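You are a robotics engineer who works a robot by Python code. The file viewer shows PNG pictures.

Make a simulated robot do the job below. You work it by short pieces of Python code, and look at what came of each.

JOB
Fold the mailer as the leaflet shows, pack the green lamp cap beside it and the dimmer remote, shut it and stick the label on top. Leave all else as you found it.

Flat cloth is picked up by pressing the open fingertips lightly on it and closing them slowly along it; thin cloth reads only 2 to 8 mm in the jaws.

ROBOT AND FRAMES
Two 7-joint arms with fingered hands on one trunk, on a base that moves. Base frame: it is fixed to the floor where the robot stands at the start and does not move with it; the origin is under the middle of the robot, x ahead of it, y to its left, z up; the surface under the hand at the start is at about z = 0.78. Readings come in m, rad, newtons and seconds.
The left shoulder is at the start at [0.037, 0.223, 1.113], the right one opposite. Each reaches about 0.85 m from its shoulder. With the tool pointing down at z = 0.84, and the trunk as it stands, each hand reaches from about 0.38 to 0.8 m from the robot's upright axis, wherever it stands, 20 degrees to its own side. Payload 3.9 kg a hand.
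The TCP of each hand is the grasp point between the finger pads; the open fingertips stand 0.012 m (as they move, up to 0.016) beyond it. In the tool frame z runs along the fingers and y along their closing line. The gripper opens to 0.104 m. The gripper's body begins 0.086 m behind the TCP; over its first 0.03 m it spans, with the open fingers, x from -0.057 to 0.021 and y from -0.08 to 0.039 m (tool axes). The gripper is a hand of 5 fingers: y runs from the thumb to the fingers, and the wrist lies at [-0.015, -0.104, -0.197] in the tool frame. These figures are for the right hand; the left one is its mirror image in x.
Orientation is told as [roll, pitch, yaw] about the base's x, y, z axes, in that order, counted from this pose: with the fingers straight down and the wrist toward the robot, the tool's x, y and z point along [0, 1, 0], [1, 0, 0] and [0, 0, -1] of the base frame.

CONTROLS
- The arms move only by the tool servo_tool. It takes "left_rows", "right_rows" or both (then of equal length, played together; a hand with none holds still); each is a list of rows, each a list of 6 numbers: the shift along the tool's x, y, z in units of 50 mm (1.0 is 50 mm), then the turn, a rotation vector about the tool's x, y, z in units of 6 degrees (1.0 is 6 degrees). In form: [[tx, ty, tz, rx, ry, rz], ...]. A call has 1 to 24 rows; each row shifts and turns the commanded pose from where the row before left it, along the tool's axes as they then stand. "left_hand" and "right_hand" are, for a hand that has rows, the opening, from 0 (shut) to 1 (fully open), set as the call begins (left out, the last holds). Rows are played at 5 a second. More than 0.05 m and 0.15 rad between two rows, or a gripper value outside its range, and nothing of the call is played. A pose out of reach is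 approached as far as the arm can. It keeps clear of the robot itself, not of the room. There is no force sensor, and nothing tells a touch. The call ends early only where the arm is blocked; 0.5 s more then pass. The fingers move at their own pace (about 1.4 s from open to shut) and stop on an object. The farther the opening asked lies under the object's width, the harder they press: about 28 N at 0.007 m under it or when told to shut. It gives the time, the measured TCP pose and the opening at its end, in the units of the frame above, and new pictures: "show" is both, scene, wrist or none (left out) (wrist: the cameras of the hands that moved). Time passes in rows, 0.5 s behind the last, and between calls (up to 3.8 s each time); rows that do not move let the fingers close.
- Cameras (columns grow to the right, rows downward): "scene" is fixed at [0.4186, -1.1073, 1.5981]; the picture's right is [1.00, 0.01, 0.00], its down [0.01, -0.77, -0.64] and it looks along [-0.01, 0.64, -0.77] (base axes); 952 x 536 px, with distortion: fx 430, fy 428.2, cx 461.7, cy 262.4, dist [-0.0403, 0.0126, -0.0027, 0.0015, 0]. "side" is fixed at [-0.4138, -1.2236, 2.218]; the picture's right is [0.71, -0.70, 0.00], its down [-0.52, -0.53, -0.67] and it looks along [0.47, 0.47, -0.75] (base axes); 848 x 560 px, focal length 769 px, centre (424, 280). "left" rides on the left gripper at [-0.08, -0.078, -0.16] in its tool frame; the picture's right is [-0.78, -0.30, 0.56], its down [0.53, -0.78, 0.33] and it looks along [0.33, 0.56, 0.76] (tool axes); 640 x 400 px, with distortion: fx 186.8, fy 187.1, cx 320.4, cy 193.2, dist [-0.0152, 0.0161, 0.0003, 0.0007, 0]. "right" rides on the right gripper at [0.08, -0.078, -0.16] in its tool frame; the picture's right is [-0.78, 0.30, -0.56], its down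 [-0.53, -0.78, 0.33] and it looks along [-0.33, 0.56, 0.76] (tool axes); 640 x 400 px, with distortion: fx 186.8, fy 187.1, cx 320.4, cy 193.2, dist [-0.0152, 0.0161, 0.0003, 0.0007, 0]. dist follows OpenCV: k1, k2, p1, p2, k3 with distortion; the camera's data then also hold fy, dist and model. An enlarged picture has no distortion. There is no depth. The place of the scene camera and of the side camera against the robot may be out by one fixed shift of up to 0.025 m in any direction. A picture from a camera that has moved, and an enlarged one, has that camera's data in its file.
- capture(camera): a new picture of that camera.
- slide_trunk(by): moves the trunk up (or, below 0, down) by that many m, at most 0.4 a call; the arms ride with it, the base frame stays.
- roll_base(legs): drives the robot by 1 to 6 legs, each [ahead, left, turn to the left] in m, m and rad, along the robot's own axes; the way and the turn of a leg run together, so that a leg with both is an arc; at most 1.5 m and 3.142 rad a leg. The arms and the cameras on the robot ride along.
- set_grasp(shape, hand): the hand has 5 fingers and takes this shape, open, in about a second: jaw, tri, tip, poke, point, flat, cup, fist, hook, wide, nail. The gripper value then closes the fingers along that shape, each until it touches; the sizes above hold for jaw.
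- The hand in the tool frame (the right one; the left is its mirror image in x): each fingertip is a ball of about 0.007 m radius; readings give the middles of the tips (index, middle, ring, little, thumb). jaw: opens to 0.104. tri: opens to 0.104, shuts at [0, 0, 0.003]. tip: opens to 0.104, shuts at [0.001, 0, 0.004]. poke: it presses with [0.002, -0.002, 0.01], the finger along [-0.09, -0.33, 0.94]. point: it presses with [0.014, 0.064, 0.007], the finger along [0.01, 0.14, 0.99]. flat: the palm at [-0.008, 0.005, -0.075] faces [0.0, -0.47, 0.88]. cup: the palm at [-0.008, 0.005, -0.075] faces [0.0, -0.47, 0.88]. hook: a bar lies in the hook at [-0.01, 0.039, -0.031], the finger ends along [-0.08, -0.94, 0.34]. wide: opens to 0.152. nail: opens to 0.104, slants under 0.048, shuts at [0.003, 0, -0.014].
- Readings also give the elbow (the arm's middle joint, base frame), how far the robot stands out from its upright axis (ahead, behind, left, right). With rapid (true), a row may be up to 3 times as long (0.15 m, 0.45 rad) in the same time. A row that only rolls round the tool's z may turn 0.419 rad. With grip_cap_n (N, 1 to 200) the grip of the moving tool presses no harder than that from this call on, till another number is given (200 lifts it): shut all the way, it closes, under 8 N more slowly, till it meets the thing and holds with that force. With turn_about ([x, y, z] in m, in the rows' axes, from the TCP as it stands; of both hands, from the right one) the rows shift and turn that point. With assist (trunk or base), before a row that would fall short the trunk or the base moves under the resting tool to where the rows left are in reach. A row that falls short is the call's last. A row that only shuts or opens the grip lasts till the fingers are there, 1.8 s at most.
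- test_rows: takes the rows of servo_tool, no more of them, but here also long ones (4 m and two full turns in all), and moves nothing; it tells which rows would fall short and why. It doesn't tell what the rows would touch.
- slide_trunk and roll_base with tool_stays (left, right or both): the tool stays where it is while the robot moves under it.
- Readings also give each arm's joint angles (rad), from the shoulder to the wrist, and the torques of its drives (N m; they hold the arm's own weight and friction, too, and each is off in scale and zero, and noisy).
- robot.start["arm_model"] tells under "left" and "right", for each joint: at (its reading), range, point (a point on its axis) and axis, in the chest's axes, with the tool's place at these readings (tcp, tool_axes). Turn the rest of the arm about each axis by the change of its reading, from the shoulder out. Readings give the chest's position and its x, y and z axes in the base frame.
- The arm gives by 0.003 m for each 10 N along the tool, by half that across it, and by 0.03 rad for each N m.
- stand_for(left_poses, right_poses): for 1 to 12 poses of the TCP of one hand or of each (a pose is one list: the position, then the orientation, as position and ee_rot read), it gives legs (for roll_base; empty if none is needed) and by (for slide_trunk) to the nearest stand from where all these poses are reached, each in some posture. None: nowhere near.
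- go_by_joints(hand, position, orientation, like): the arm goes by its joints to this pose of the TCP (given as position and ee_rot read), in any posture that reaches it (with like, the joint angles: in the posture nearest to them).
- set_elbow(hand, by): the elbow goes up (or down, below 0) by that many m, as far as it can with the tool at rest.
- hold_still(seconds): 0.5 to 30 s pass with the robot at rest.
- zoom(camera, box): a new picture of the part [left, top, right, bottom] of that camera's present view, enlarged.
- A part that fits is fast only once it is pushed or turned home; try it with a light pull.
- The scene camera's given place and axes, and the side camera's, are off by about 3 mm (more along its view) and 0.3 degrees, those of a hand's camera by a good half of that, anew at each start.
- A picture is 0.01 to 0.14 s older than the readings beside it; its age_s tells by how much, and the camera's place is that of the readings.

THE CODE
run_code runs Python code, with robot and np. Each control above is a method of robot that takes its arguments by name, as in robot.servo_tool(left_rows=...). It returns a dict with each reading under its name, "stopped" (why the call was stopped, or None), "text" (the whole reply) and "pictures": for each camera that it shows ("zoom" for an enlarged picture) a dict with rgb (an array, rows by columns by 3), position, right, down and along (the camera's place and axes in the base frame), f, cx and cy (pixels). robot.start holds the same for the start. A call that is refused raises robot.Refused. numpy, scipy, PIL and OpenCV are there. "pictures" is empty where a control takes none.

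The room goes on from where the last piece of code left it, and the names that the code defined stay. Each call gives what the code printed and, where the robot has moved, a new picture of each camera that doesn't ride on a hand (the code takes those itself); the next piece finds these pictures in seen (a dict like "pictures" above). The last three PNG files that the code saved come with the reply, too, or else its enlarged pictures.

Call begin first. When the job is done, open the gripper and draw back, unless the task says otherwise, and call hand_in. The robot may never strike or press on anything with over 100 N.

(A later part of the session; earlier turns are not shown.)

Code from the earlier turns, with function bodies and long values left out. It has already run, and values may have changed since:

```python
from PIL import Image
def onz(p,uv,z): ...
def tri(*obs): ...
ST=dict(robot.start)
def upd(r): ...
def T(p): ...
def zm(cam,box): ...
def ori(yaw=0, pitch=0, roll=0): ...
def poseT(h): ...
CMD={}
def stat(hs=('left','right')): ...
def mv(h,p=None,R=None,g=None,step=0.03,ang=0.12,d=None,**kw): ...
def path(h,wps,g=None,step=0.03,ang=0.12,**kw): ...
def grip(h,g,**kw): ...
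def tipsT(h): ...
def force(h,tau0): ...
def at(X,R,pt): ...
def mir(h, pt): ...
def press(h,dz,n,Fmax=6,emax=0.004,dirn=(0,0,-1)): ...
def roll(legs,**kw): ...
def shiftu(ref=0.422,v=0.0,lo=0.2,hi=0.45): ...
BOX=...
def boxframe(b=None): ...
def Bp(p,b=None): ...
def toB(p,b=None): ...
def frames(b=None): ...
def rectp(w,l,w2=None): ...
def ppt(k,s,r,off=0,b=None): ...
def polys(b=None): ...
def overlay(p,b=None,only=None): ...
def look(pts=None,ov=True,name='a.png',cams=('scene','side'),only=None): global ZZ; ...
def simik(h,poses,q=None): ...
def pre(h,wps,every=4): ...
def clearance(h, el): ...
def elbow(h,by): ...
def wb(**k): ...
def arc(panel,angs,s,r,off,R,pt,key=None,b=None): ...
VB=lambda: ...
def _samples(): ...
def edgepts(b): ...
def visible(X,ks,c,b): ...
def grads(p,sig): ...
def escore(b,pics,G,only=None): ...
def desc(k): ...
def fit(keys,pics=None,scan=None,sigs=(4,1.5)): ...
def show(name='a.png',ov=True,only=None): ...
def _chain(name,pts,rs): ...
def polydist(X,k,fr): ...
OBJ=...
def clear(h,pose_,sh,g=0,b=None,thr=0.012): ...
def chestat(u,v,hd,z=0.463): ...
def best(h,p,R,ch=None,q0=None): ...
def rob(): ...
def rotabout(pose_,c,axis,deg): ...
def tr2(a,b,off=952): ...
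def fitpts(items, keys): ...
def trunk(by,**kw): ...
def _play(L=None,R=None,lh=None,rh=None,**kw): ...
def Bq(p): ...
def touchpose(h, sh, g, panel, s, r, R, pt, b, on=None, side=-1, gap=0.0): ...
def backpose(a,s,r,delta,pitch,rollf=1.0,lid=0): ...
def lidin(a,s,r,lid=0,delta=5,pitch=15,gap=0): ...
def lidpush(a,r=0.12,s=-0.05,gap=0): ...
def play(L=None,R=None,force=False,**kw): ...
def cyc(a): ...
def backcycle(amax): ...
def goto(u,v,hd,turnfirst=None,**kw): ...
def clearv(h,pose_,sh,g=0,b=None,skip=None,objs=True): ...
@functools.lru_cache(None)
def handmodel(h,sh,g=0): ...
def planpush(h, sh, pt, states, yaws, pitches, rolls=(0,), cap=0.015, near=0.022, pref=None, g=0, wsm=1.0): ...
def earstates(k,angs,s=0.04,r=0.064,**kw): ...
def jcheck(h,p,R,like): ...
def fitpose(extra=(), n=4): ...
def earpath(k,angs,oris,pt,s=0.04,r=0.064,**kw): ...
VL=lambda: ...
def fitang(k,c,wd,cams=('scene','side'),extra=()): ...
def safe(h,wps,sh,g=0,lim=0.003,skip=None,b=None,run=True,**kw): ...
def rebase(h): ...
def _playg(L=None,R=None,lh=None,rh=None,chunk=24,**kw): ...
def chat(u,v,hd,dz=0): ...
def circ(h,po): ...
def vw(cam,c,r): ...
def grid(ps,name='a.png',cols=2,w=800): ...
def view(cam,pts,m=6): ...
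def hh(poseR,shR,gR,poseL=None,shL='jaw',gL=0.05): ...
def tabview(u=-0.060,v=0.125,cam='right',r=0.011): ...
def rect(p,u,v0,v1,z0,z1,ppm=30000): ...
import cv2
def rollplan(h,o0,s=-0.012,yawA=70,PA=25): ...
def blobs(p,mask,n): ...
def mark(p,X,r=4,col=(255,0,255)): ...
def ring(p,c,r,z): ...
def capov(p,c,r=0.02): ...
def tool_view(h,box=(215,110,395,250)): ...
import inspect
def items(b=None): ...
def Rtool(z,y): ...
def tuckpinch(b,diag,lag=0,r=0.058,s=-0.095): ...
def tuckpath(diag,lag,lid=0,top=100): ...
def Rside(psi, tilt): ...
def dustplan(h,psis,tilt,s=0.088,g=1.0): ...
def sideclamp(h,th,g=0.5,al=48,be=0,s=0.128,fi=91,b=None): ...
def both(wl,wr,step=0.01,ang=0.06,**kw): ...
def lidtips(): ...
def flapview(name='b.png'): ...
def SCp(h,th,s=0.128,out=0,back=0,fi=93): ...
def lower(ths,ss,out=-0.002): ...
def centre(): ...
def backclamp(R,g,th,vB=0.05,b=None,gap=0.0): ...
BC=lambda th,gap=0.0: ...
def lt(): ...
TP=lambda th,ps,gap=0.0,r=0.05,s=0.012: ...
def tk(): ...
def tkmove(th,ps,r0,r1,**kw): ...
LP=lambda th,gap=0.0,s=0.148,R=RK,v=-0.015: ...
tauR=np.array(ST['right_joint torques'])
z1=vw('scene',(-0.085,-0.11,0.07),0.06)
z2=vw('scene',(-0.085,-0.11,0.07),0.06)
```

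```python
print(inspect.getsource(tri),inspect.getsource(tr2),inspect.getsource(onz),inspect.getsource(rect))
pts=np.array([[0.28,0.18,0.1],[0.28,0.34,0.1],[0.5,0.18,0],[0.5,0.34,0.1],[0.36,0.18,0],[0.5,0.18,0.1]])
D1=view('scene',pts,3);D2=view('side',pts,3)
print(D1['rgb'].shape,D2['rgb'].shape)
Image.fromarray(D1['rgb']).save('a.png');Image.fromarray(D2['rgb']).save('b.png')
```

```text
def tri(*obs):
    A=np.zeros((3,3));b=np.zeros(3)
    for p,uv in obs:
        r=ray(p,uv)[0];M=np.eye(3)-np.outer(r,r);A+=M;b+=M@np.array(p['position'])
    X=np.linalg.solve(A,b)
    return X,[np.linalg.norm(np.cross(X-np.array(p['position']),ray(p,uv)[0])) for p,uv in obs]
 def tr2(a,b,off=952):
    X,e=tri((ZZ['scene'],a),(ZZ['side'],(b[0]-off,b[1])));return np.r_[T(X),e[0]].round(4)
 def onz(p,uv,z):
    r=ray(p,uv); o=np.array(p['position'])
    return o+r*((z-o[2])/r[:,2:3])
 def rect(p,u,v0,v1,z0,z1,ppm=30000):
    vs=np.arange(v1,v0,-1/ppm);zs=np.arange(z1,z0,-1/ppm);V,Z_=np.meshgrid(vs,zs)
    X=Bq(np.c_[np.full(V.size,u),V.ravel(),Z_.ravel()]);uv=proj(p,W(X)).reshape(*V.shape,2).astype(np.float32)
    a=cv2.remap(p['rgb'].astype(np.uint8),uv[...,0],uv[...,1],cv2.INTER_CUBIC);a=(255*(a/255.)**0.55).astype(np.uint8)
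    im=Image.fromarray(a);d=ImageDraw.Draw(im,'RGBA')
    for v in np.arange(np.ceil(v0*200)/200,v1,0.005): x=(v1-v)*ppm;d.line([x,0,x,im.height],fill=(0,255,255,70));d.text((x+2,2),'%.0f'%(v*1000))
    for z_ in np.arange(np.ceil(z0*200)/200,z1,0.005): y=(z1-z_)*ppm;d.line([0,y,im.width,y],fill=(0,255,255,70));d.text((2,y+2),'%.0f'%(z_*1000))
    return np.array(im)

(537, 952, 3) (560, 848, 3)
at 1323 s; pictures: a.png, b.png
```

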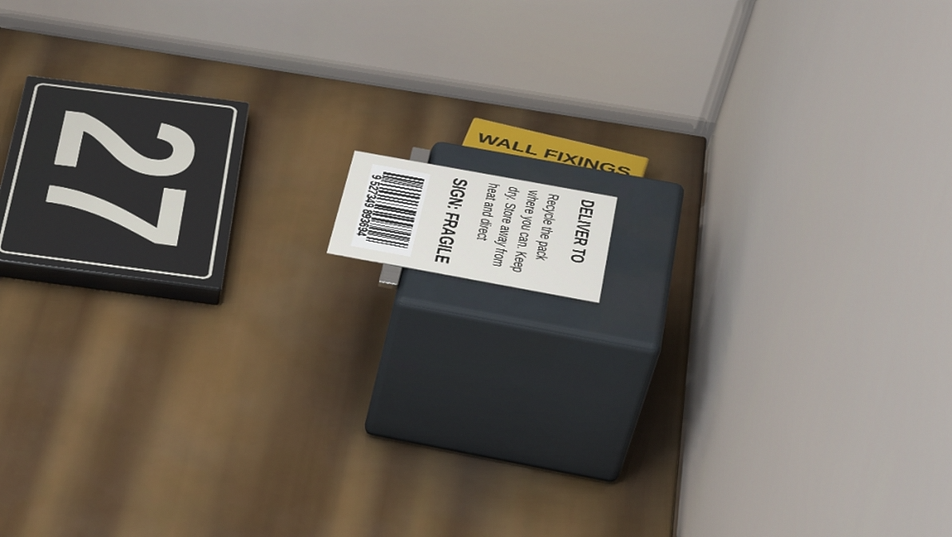

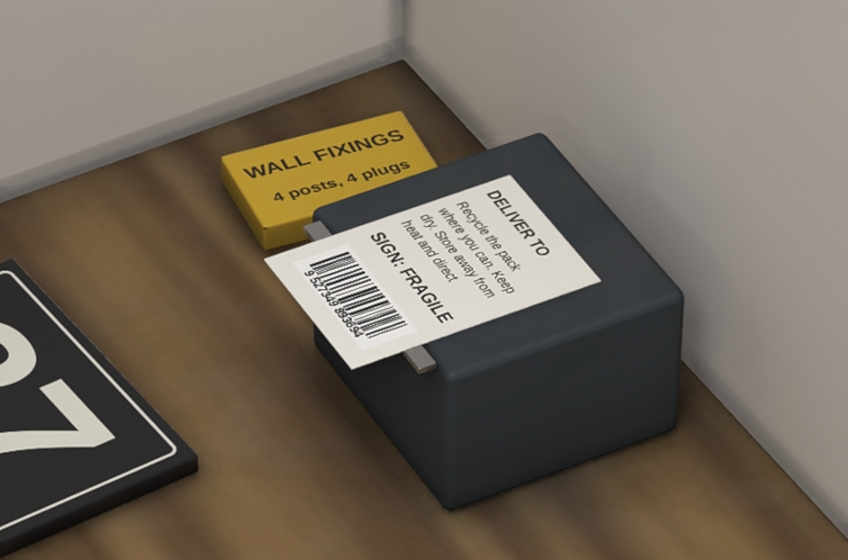

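```python
prs={'FL':((354.5,151),(264,259)),'FR':((327,253),(352,369)),'BR':((599,303),(601,281)),'BL':((618,196),(511,175)),'barR_front':((379,284),(419,373)),'barL_front':((413,148),(304,226)),'botFR':((366,433),(447,508)),'botBR':((618,480),(677,428))}
LC={}
for k,(a,b) in prs.items():
    X,e=tri((D1,a),(D2,b));LC[k]=T(X);print(k,T(X).round(4),round(e[0]*1000,1))
print(np.linalg.norm(LC['FL']-LC['FR']),np.linalg.norm(LC['FL']-LC['BL']),np.linalg.norm(LC['FR']-LC['BR']))
print(np.degrees(np.arctan2(*((LC['BL']+LC['BR']-LC['FL']-LC['FR'])[[1,0]]))))
# leaflet, from-above panel
p=zm('side',[600,410,675,485]);grid([p,zm('scene',[440,460,510,536])],'a.png',2,800)
```

```text
FL [0.3351 0.2946 0.0757] 0.5
FR [0.3326 0.2186 0.0757] 0.6
BR [0.4459 0.2146 0.0761] 0.8
BL [0.4484 0.2893 0.0773] 0.3
barR_front [0.3562 0.2063 0.0732] 0.3
barL_front [0.3597 0.3054 0.0748] 0.7
botFR [0.3652 0.1977 0.0023] 1.1
botBR [0.4726 0.193  0.0032] 0.0
0.07603149851690229 0.11349200245465452 0.11334410232509873
-2.328749391594157
at 1323 s; pictures: a.png
```

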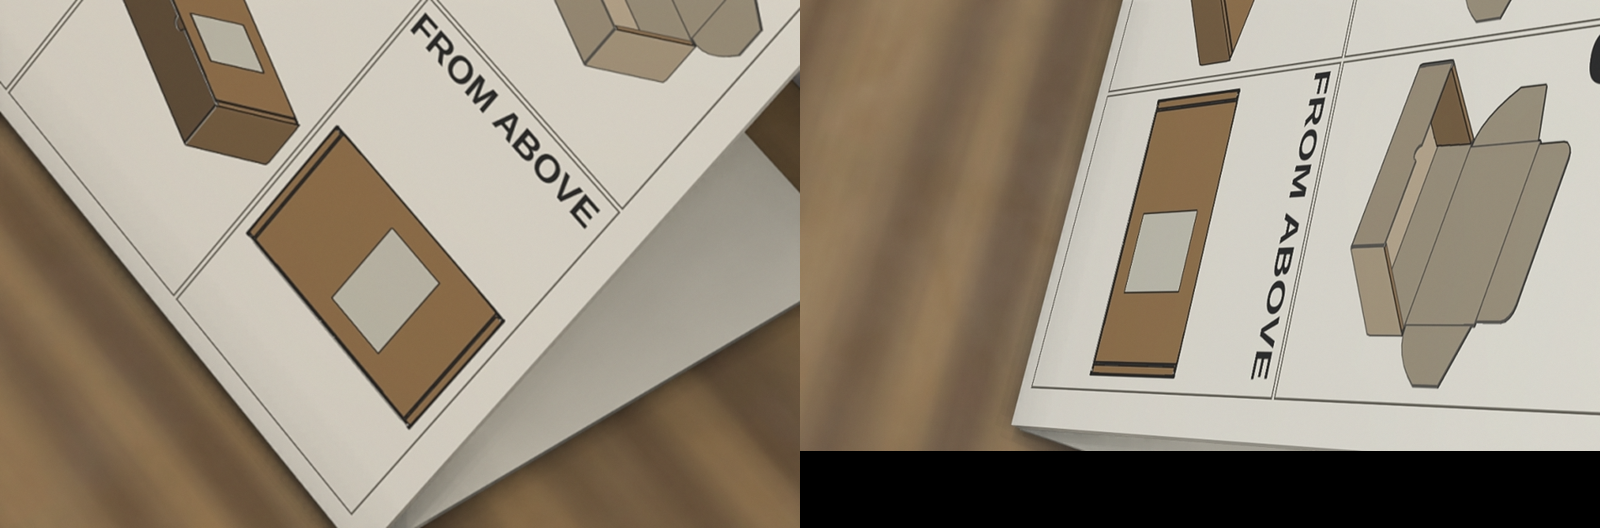

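```python
Hm=cv2.getPerspectiveTransform(np.float32([(337,127),(504,320),(409,428),(248,233)]),np.float32([(0.0875,0.1335),(0.0875,-0.1335),(-0.0875,-0.1335),(-0.0875,0.1335)]))
lab=cv2.perspectiveTransform(np.float32([[(392,228),(439,283),(378,353),(332,297)]]),Hm)[0];print(lab.round(4),lab.mean(0).round(4))
Hm=cv2.getPerspectiveTransform(np.float32([(1240,89),(1175,377),(1090,375),(1159,100-9)]),np.float32([(0.0875,0.1335),(0.0875,-0.1335),(-0.0875,-0.1335),(-0.0875,0.1335)]))
Hm=cv2.getPerspectiveTransform(np.float32([(1240,89),(1175,377),(1090,375),(1159,100)]),np.float32([(0.0875,0.1335),(0.0875,-0.1335),(-0.0875,-0.1335),(-0.0875,0.1335)]))
lab=cv2.perspectiveTransform(np.float32([[(1197,210),(1179,291),(1124,293),(1143,214)]]),Hm)[0];print(lab.round(4),lab.mean(0).round(4))
OBJ.pop('cap',0);OBJ.pop('remote',0);OBJ['disp']=(0.358,0.48,0.192,0.315,0.075);OBJ['fix']=(0.39,0.47,0.375,0.44,0.025)
LF=(LC['FL']+LC['FR'])/2;LY=-2.3;ld=np.array([np.cos(np.radians(LY)),np.sin(np.radians(LY)),0])
ch=chat(-0.42,0.03,-20)
for de in(26,28,32):
    pk=(LF+0.012*ld,ori(LY,90-de,0));print(de,clear('left',pk,'jaw',0.3,thr=0.035),'|',clear('left',pk,'jaw',0.0,thr=0.035));best('left',*pk,ch=ch)
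ch=chat(-0.6,-0.04,-5)
for de,zz in((30,0.105),(35,0.102),(40,0.1)):
    pl=(Bp((-0.045,-0.02,zz)),ori(BOX['yaw'],90-de,0));print(de,clear('left',pl,'jaw',0.0,thr=0.03));best('left',*pl,ch=ch)
```

```text
[[ 0.057   0.017 ]
 [ 0.0568 -0.0583]
 [-0.0574 -0.0581]
 [-0.0568  0.0178]] [-0.0001 -0.0204]
[[ 0.055   0.0166]
 [ 0.0564 -0.0583]
 [-0.0581 -0.0589]
 [-0.0593  0.0164]] [-0.0015 -0.021 ]
26 disp/index_tip:12 plate/wrist:18 table/wrist_tip:19 | disp/middle_tip:-0 plate/wrist:18 table/wrist_tip:19
left [ 0.43  0.49 -0.26  0.86  0.91  0.54 -0.32] el [-0.15  0.33  0.18] m0.83
left [ 0.44  0.53 -0.36  0.86  1.04  0.57 -0.37] el [-0.15  0.34  0.19] m0.83
28 disp/index_tip:11 plate/wrist:24 table/wrist_tip:26 | disp/middle_tip:-0 plate/wrist:24 table/wrist_tip:26
left [ 0.43  0.54 -0.34  0.91  1.09  0.52 -0.43] el [-0.15  0.34  0.18] m0.87
left [ 0.41  0.49 -0.22  0.91  0.94  0.47 -0.37] el [-0.16  0.33  0.18] m0.87
32 disp/index_tip:10 | disp/middle_tip:-1
left [ 0.4   0.54 -0.28  0.98  1.21  0.4  -0.58] el [-0.16  0.34  0.18] m0.94
left [ 0.39  0.47 -0.14  0.98  0.99  0.34 -0.49] el [-0.16  0.33  0.17] m0.87
30 F/thumb:5 lid/thumb_tip:6 tuck/thumb:12
left [ 0.46  0.19 -1.31  1.57 -1.22 -1.37  1.65] el [-0.42  0.21  0.15] m0.59
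left [ 0.02 -0.1  -0.69  1.57 -1.75 -0.8   1.59] el [-0.56  0.13  0.11] m0.30
35 lid/thumb_tip:4 F/thumb:6 tuck/thumb:13
left [ 0.44  0.19 -1.25  1.62 -1.14 -1.34  1.56] el [-0.43  0.21  0.14] m0.59
left [ 0.07 -0.05 -0.76  1.62 -1.51 -0.88  1.43] el [-0.54  0.15  0.11] m0.35
40 lid/thumb_tip:2 F/thumb:7 tuck/thumb:14
left [ 0.42  0.18 -1.2   1.66 -1.05 -1.32  1.47] el [-0.43  0.21  0.14] m0.58
left [ 0.15  0.01 -0.85  1.66 -1.29 -1.    1.33] el [-0.51  0.16  0.12] m0.41
at 1323 s; pictures: none, as the robot has not moved
```

```python
RLb=ori(LY,62,0)
wl=[((0.0,0.16,0.23),ori(-10,15,-25)),((0.02,0.22,0.21),RLb)]
pre('left',wl,every=4)
safe('left',wl,'jaw',0.85,chunk=3)
grip('left',0.3)
safe('right',[((-0.23,-0.27,0.19),ori(35,18,5))],'poke',0,chunk=4)
elbow('right',-0.06)
stat()
```

```text
0 [ 0.77  0.48 -0.22  1.38  1.2  -1.61  0.66] e0.000 el [-0.26  0.3   0.24] wr [0.   0.22 0.36]
4 [ 0.56  0.64 -0.13  1.74  1.06 -1.4   0.55] e0.000 el [-0.31  0.36  0.22] wr [-0.07  0.26  0.38]
8 [ 0.27  0.71  0.03  1.99  0.83 -1.09  0.43] e0.000 el [-0.38  0.39  0.2 ] wr [-0.14  0.28  0.36]
12 [ 0.04  0.53  0.11  2.09  0.35 -0.74  0.4 ] e0.000 el [-0.44  0.36  0.16] wr [-0.19  0.26  0.29]
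16 [-0.06  0.22  0.2   1.98 -0.07 -0.23  0.29] e0.000 el [-0.49  0.27  0.12] wr [-0.2   0.24  0.21]
None
r p[-0.2275 -0.2701  0.1899] o[34.9 18.   5. ] w0.0001 el[-0.58 -0.56  0.4 ] q[ 1.08  1.34 -1.38  2.24  1.28 -0.44  0.12] err[ 2.5 -0.1 -0.1] 0.1deg
l p[0.0192 0.2192 0.2119] o[-1.6 62.5 -0.7] w0.0300 el[-0.49  0.25  0.12] q[-0.05  0.16  0.24  1.97  0.14 -0.21  0.04] err[-0.8 -0.8  1.9] 0.6deg
r p[-0.2275 -0.2701  0.1899] o[34.9 18.   5. ] w0.0001 el[-0.58 -0.56  0.4 ] q[ 1.08  1.34 -1.38  2.24  1.28 -0.44  0.12] err[ 2.5 -0.1 -0.1] 0.1deg
at 1336 s; pictures: scene, side
```

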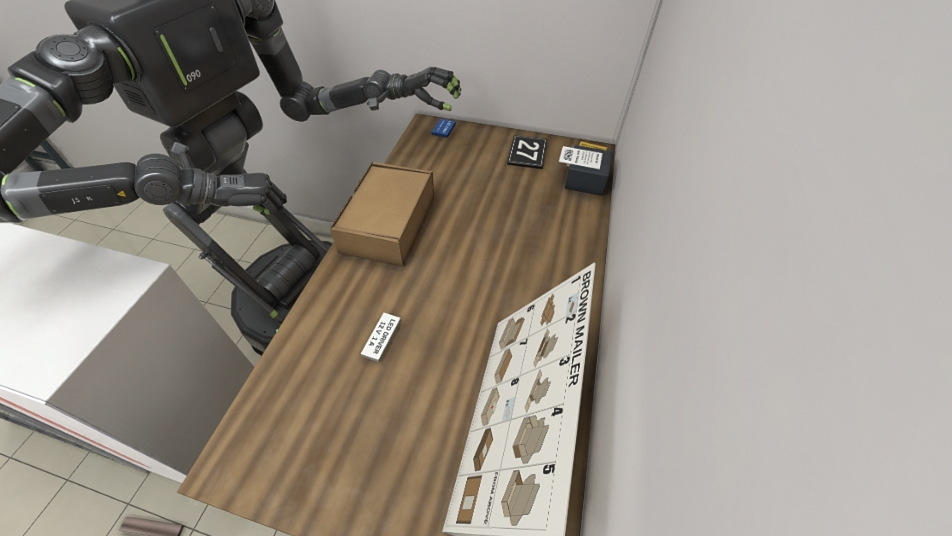

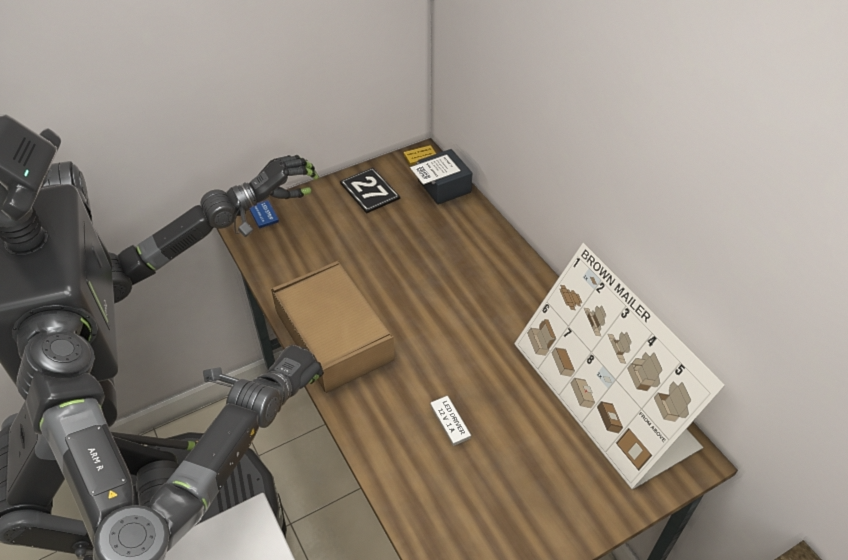

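```python
goto(-0.42,0.03,-20)
stat()
pk=(LF+0.0105*ld,RLb)
p1=(pk[0]-0.05*ld+[0,0,0.03],RLb);p2=(pk[0]-0.035*ld,RLb)
pre('left',[p1,p2,pk],every=2)
safe('left',[p1],'jaw',0.3,chunk=3);rebase('left')
safe('left',[p2],'jaw',0.3,chunk=3,step=0.015);stat(('left',))
z=view('left',np.array([LC[k] for k in('FL','FR','BL','BR')]),25)
Image.fromarray(mark(z,np.array([LC[k] for k in('FL','FR','BL','BR','barR_front','barL_front')]))).save('a.png')
pp_=np.array([[0.25,0.18,0.12],[0.25,0.34,0.12],[0.48,0.18,0],[0.48,0.34,0.1],[0.25,0.18,0]])
grid([mark(view(c,pp_,3),tipsT('left')) for c in('scene','side')],'b.png',2,800)
```

```text
None robot at [-0.4228  0.0259] -20.1
l p[0.19   0.1803 0.2114] o[-9.8 62.5 -0.6] w0.0300 el[-0.31  0.28  0.12] q[-0.05  0.16  0.24  1.97  0.14 -0.21  0.04] err[0. 0. 0.] 0.0deg
r p[-0.1261 -0.2694  0.1887] o[26.6 18.   5. ] w0.0001 el[-0.52 -0.51  0.4 ] q[ 1.08  1.34 -1.38  2.24  1.28 -0.44  0.12] err[0. 0. 0.] 0.0deg
0 [-0.01  0.17  0.25  1.87  0.14 -0.15  0.04] e0.000 el [-0.3   0.29  0.12] wr [-0.01  0.24  0.19]
2 [ 0.05  0.2   0.26  1.66  0.15 -0.02  0.04] e0.000 el [-0.28  0.29  0.12] wr [0.02 0.26 0.16]
4 [0.14 0.24 0.27 1.43 0.14 0.11 0.04] e0.000 el [-0.25  0.29  0.13] wr [0.06 0.27 0.12]
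6 [0.23 0.26 0.25 1.2  0.14 0.24 0.05] e0.000 el [-0.22  0.29  0.14] wr [0.08 0.28 0.09]
8 [0.33 0.29 0.21 1.01 0.14 0.34 0.06] e0.000 el [-0.19  0.28  0.15] wr [0.1  0.28 0.08]
9 [0.4  0.3  0.19 0.9  0.13 0.37 0.07] e0.000 el [-0.17  0.28  0.16] wr [0.12 0.28 0.08]
rebase left [-1.4 -0.8 -1.3] [-0.11  0.01 -0.16]
l p[0.3076 0.2575 0.0762] o[-1.8 62.1 -0.2] w0.0300 el[-0.21  0.28  0.14] q[0.26 0.27 0.24 1.11 0.14 0.3  0.05] err[-1.8 -0.1  0.5] 0.3deg
at 1345 s; pictures: scene, side, a.png, b.png
```

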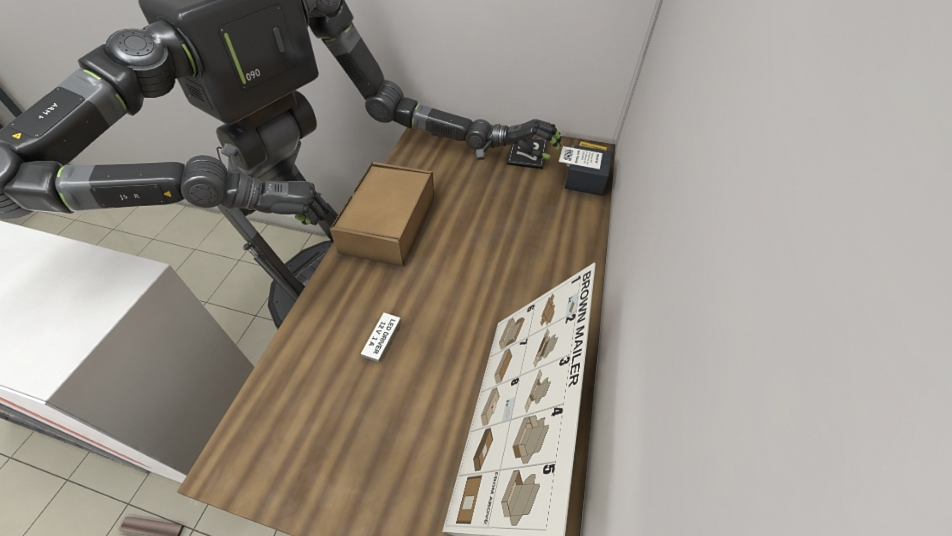

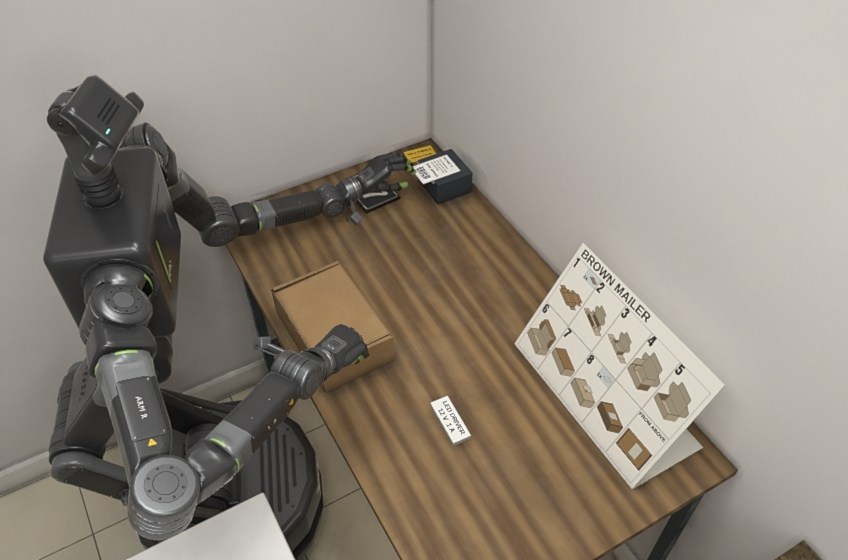

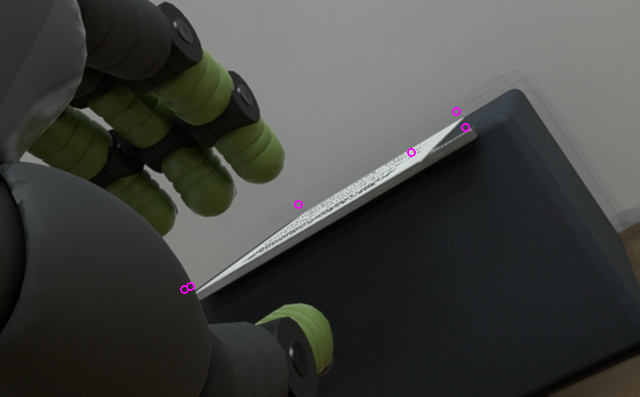

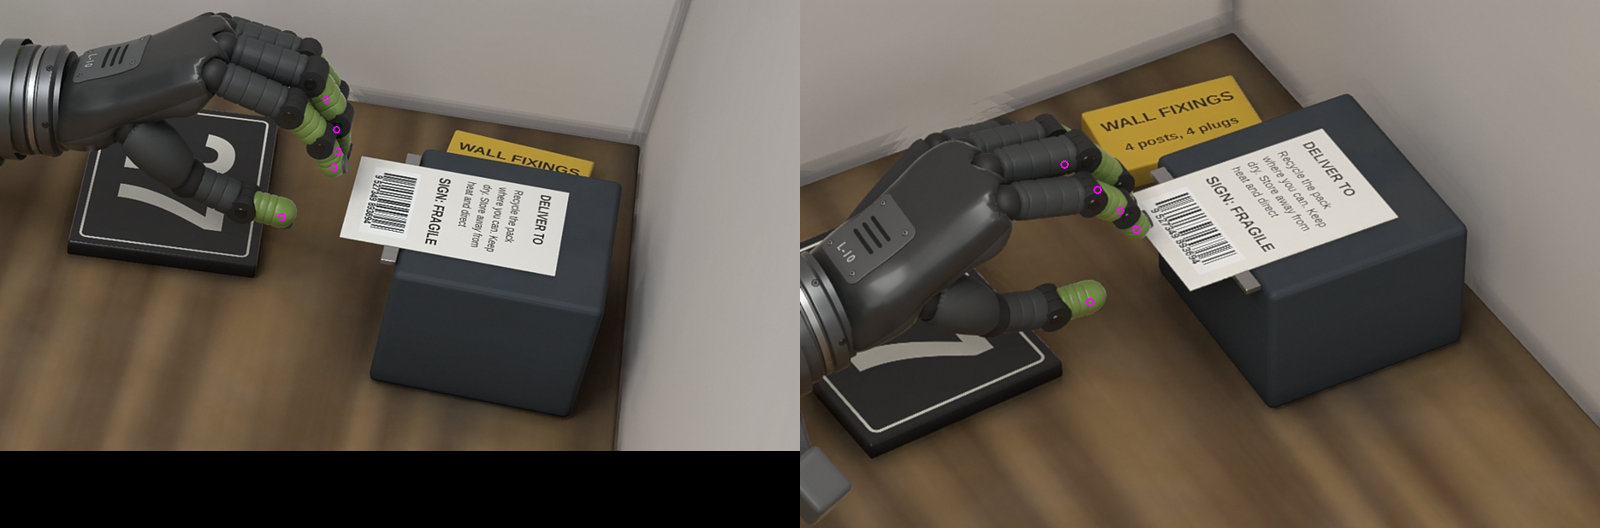

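```python
mv('left',pk[0]+[0.0015,0,0],RLb,step=0.009);stat(('left',))
grip('left',0.12)
def labview(name='b.png',pts=None):
    c=poseT('left')[0];pts=np.array([c+[-0.05,-0.06,0.04],c+[-0.05,0.06,0.04],c+[0.13,-0.06,-0.05],c+[0.13,0.06,0.03]]) if pts is None else pts
    global LV
    LV=[view(k,pts,3) for k in('scene','side')]+[view('left',np.array([c+[0,-0.045,0],c+[0,0.045,0],c+[0.11,-0.045,-0.04],c+[0.11,0.04,0.01]]),20)]
    grid(LV,name,2,800)
labview();print(tipsT('left').round(4))
```

```text
l p[0.3445 0.2567 0.0762] o[-1.9 62.  -0.2] w0.0300 el[-0.17  0.28  0.16] q[0.4  0.3  0.19 0.9  0.13 0.37 0.07] err[-1.3  0.6  0.5] 0.3deg
[[0.3539 0.2497 0.0865]
 [0.3547 0.267  0.0859]
 [0.3523 0.2831 0.0888]
 [0.3428 0.2983 0.0965]
 [0.34   0.2564 0.06  ]]
at 1348 s; pictures: scene, side, b.png
```

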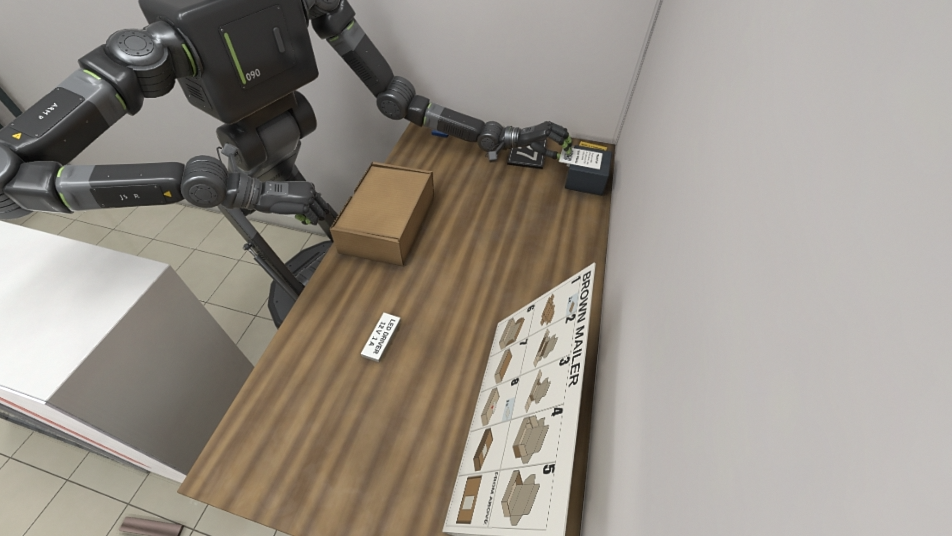

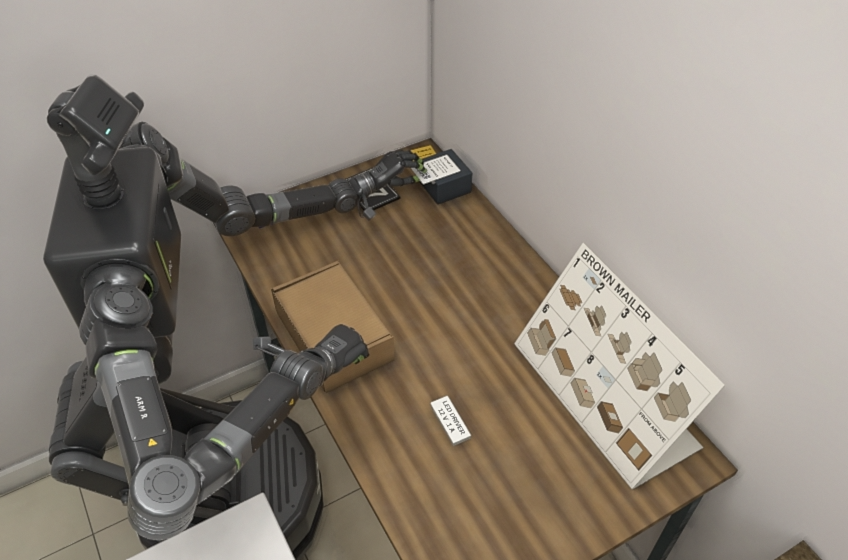

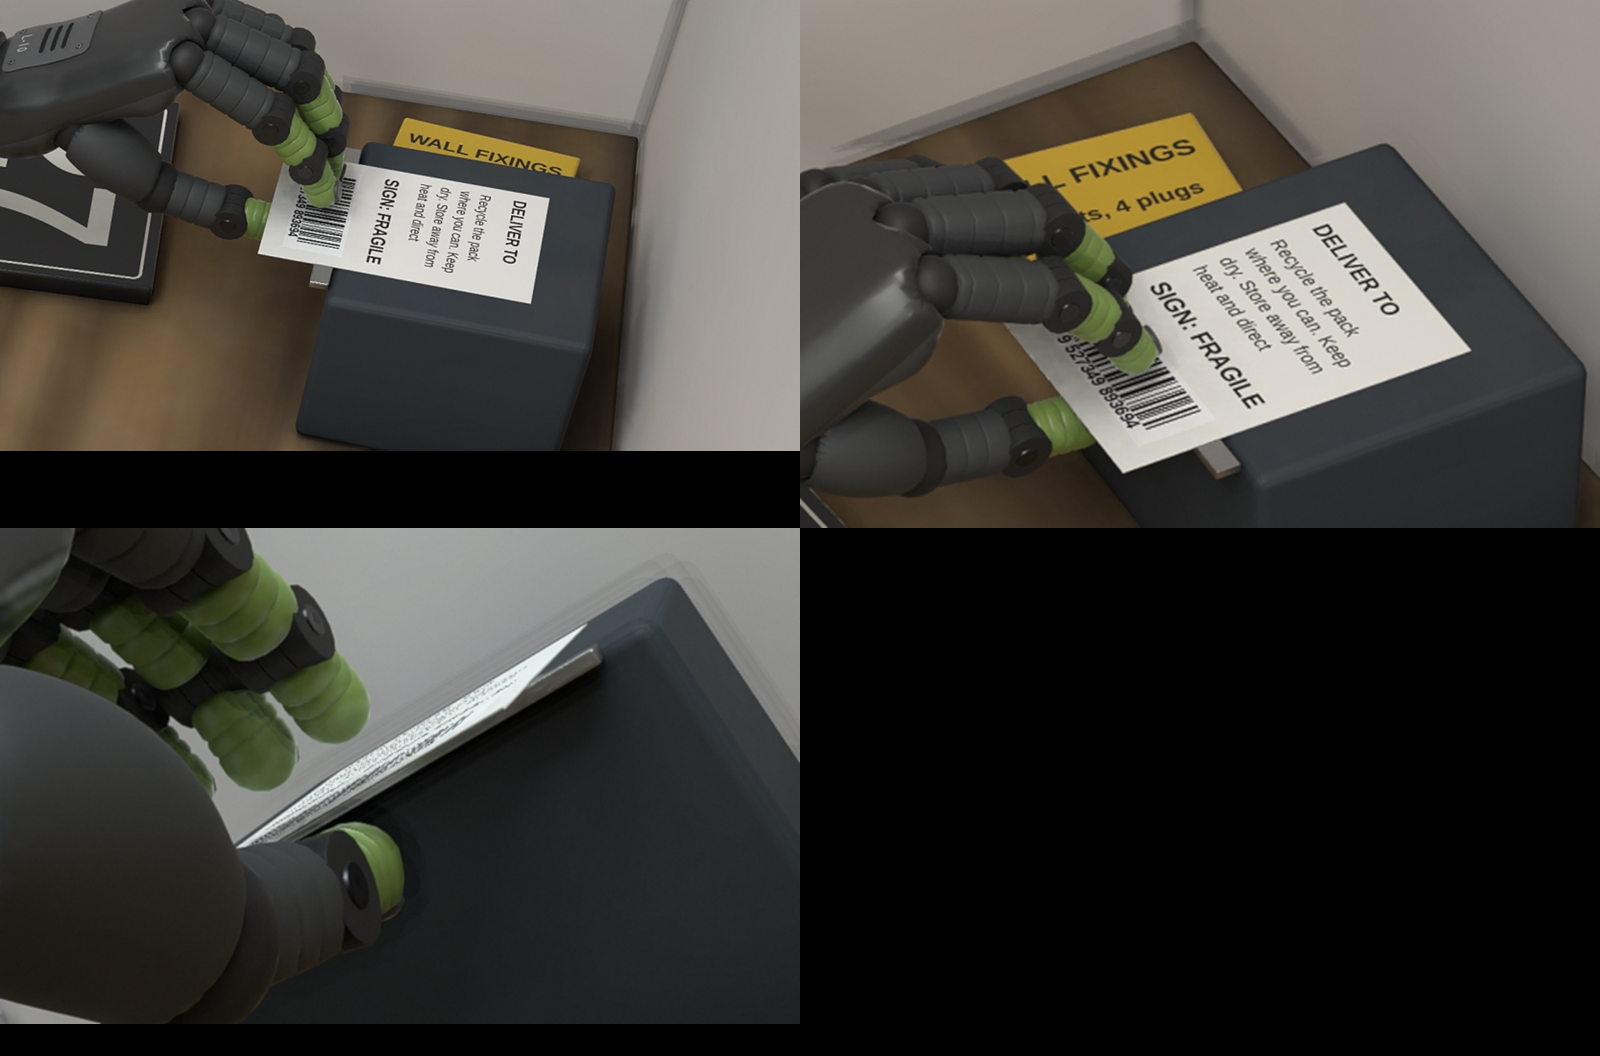

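```python
grip('left',0.0,grip_cap_n=12);stat(('left',))
labview();print(tipsT('left').round(4))
```

```text
l p[0.3445 0.2565 0.0758] o[-2.  62.4 -0.1] w0.0000 el[-0.17  0.28  0.16] q[0.4  0.3  0.19 0.9  0.13 0.38 0.07] err[-1.4  0.3  0.1] 0.5deg
[[0.3511 0.25   0.0794]
 [0.3511 0.2673 0.0786]
 [0.3477 0.2846 0.0781]
 [0.3367 0.298  0.0844]
 [0.3429 0.2557 0.0683]]
at 1349 s; pictures: scene, side, b.png
```

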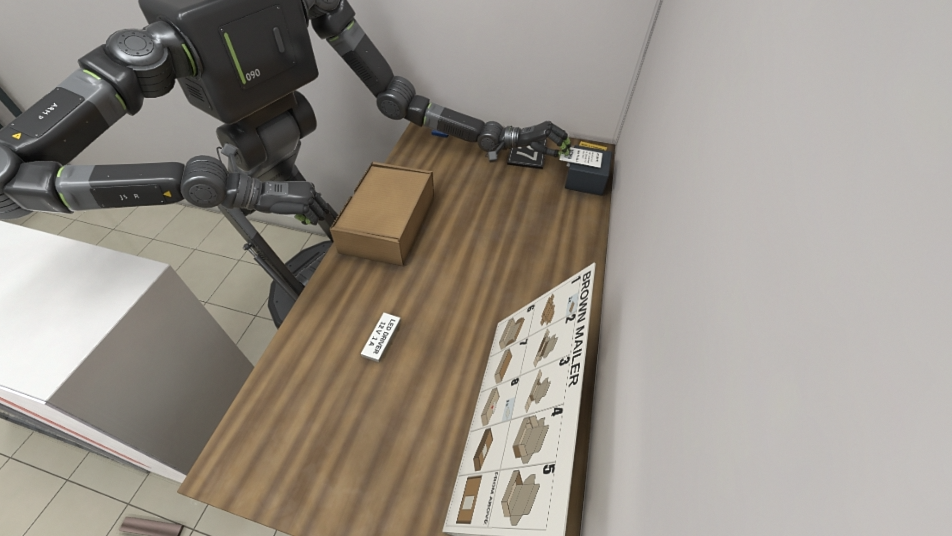

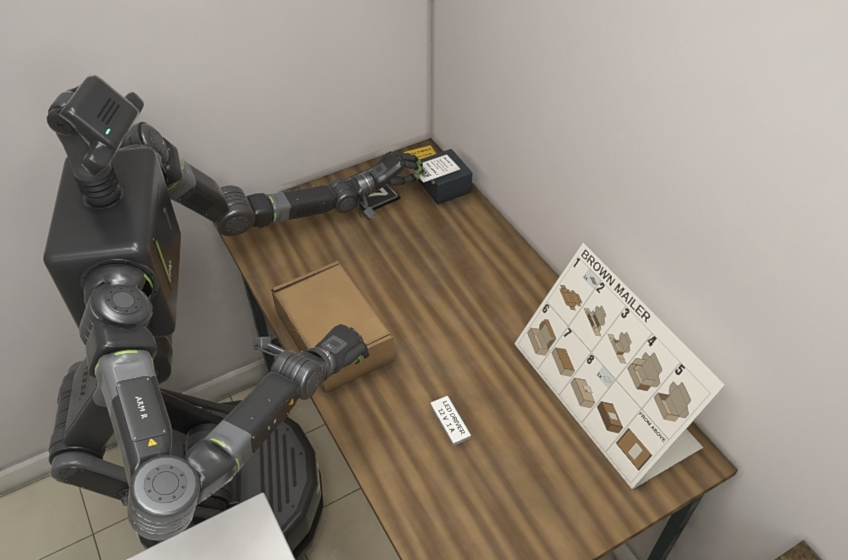

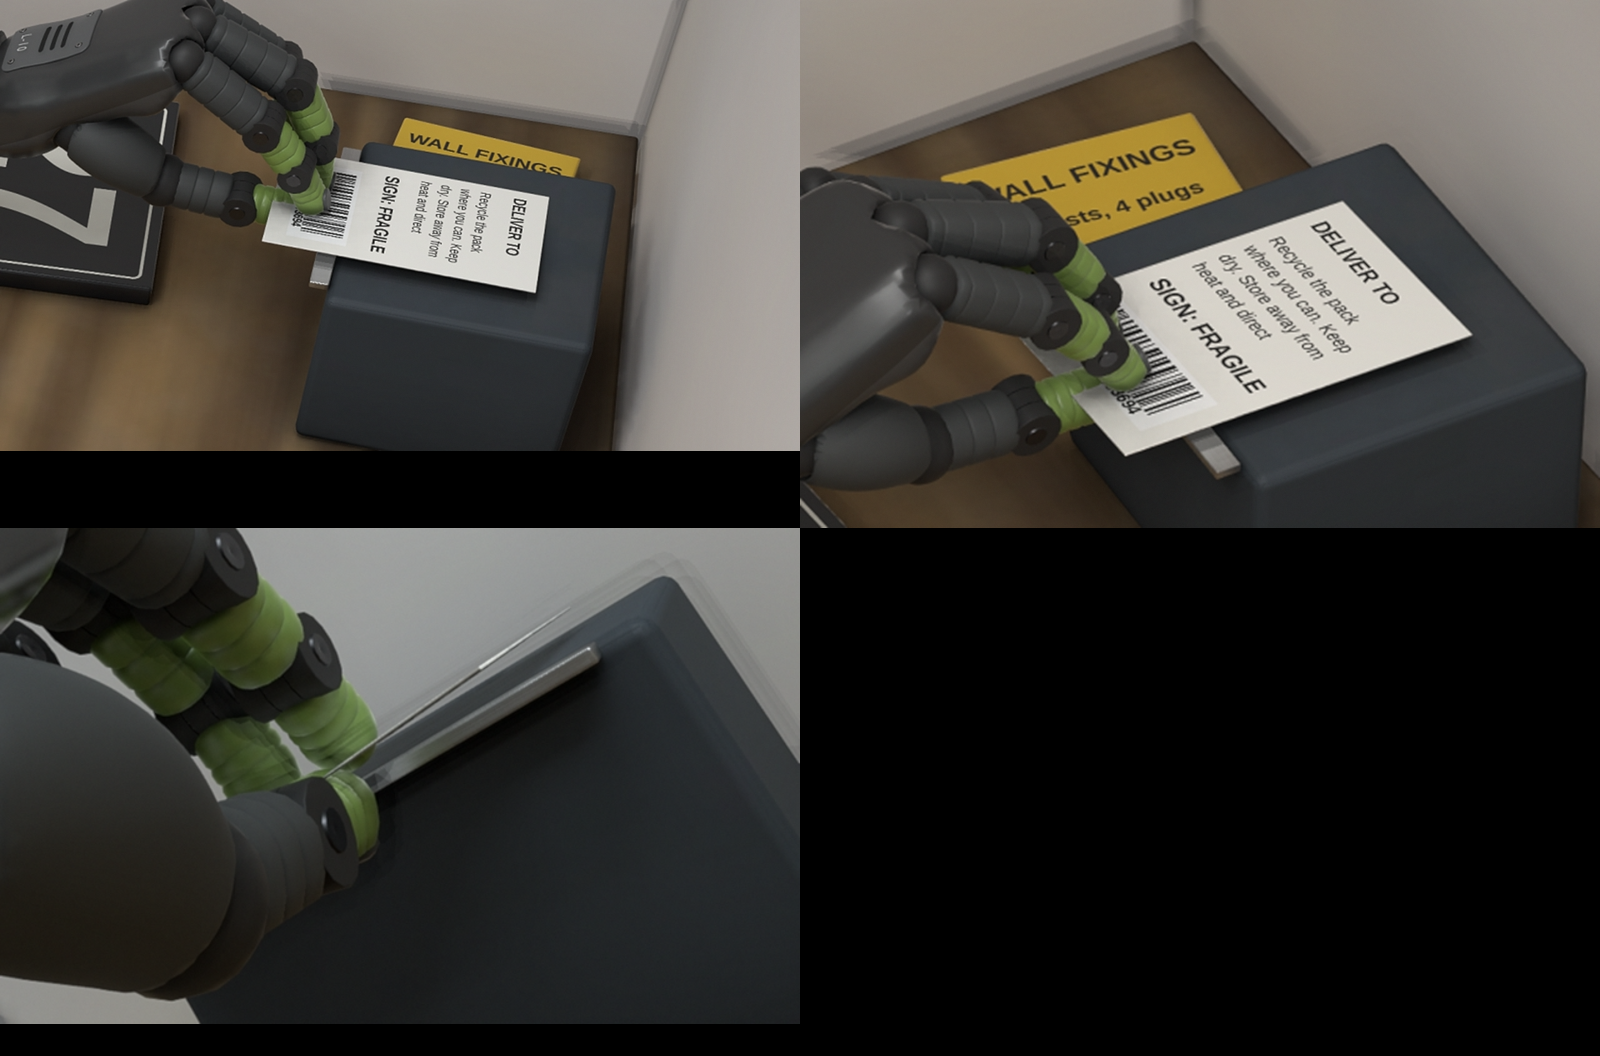

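```python
mv('left',d=(-0.003,0,0.025),step=0.004);stat(('left',))
labview();print(tipsT('left').round(4))
```

```text
l p[0.341  0.2565 0.102 ] o[-1.9 61.9 -0.1] w0.0000 el[-0.18  0.28  0.16] q[0.36 0.3  0.22 1.04 0.14 0.27 0.06] err[-1.9  0.4  1.3] 0.3deg
[[0.3476 0.25   0.1056]
 [0.3452 0.2677 0.1041]
 [0.3429 0.2838 0.103 ]
 [0.3332 0.298  0.1107]
 [0.34   0.2547 0.0961]]
at 1351 s; pictures: scene, side, b.png
```

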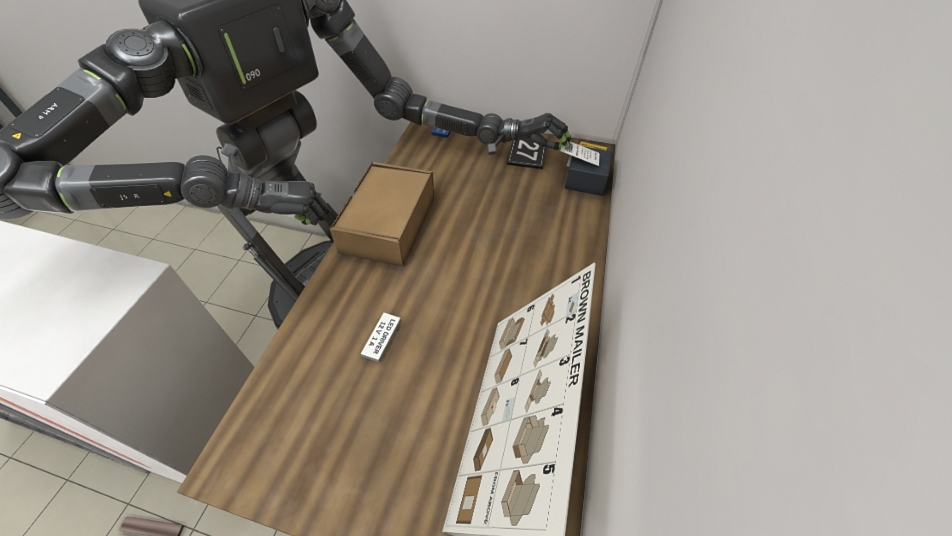

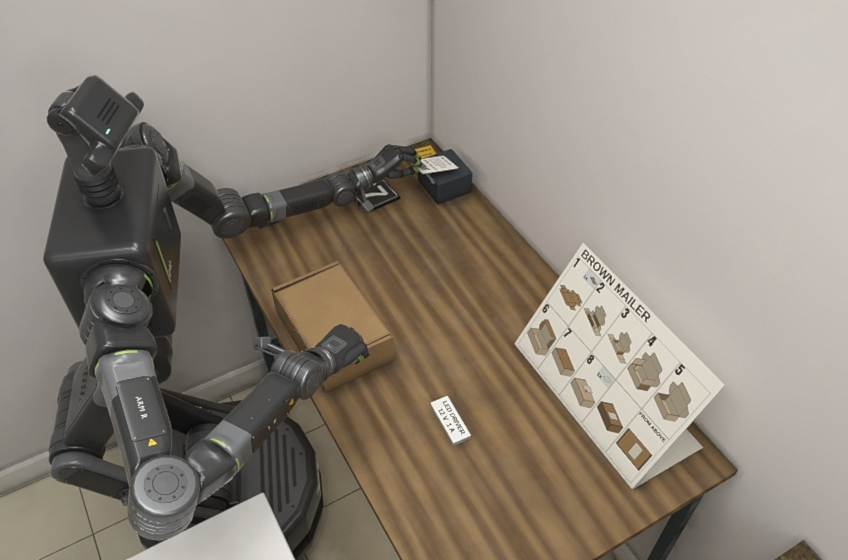

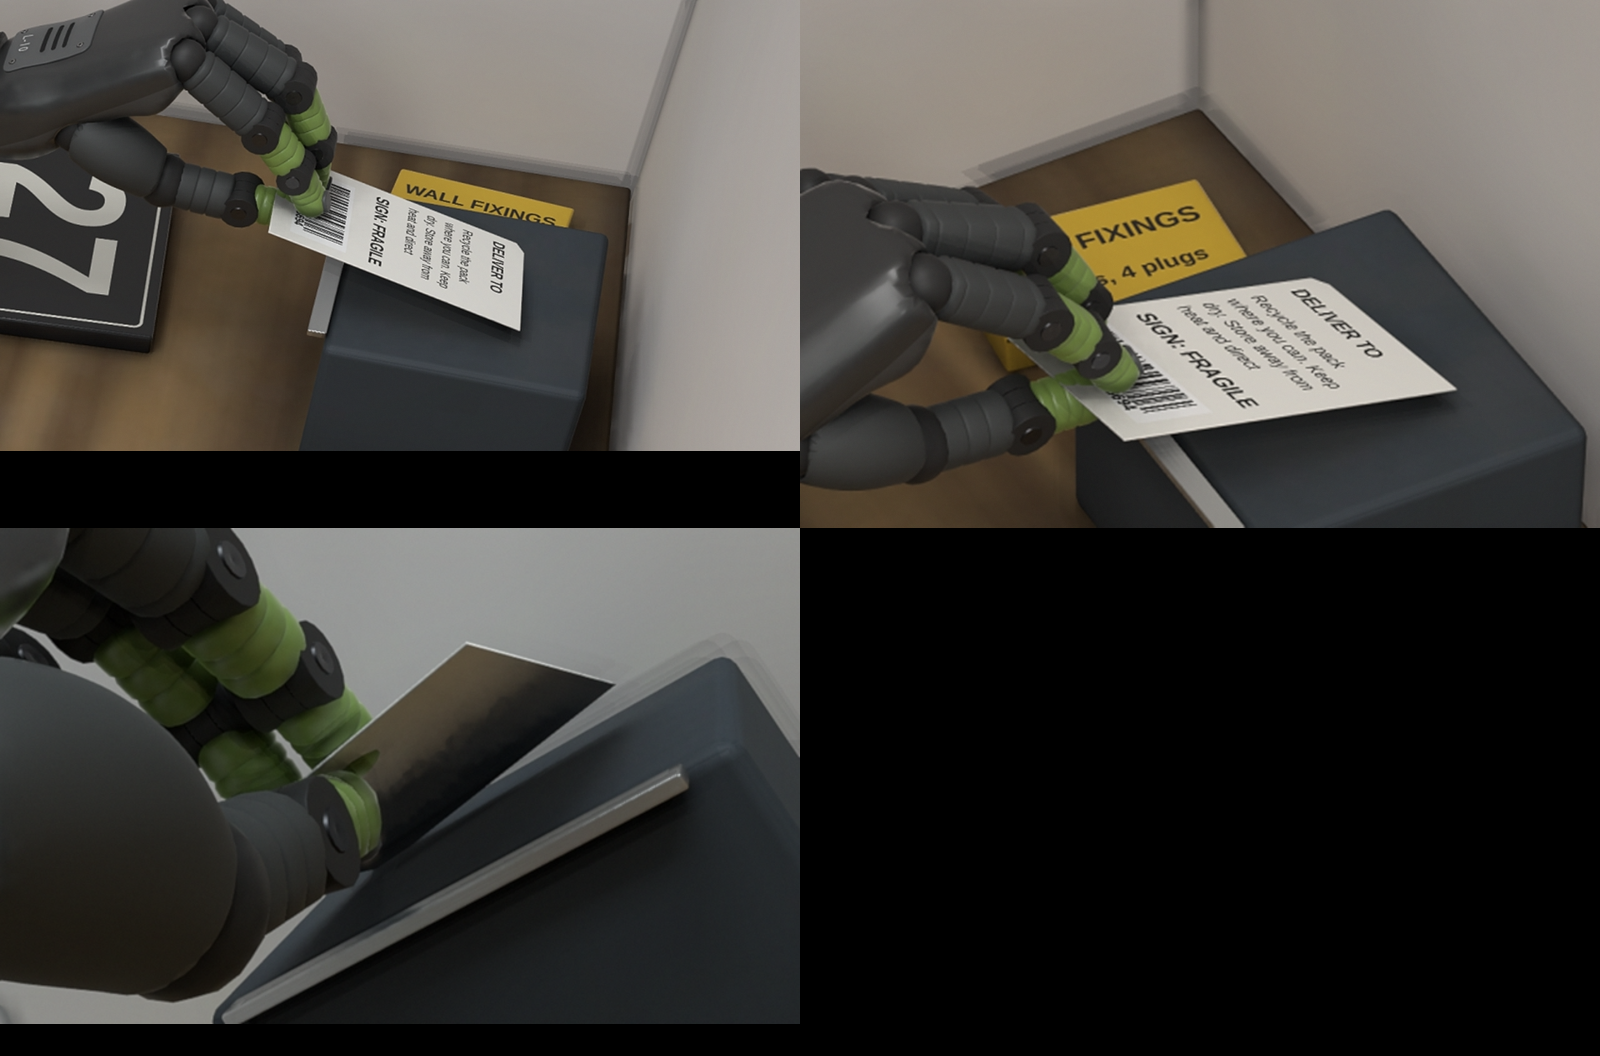

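```python
mv('left',d=(-0.006,0,0.05),step=0.005);stat(('left',))
labview();print(tipsT('left').round(4))
```

```text
l p[0.336  0.2575 0.1514] o[-1.9 61.9 -0.2] w0.0000 el[-0.19  0.28  0.15] q[0.33 0.3  0.25 1.26 0.14 0.08 0.05] err[-0.9  1.3  0.7] 0.3deg
[[0.342  0.2523 0.1554]
 [0.3402 0.2686 0.1535]
 [0.335  0.2855 0.1528]
 [0.3283 0.299  0.1601]
 [0.335  0.2572 0.1462]]
at 1354 s; pictures: scene, side, b.png
```

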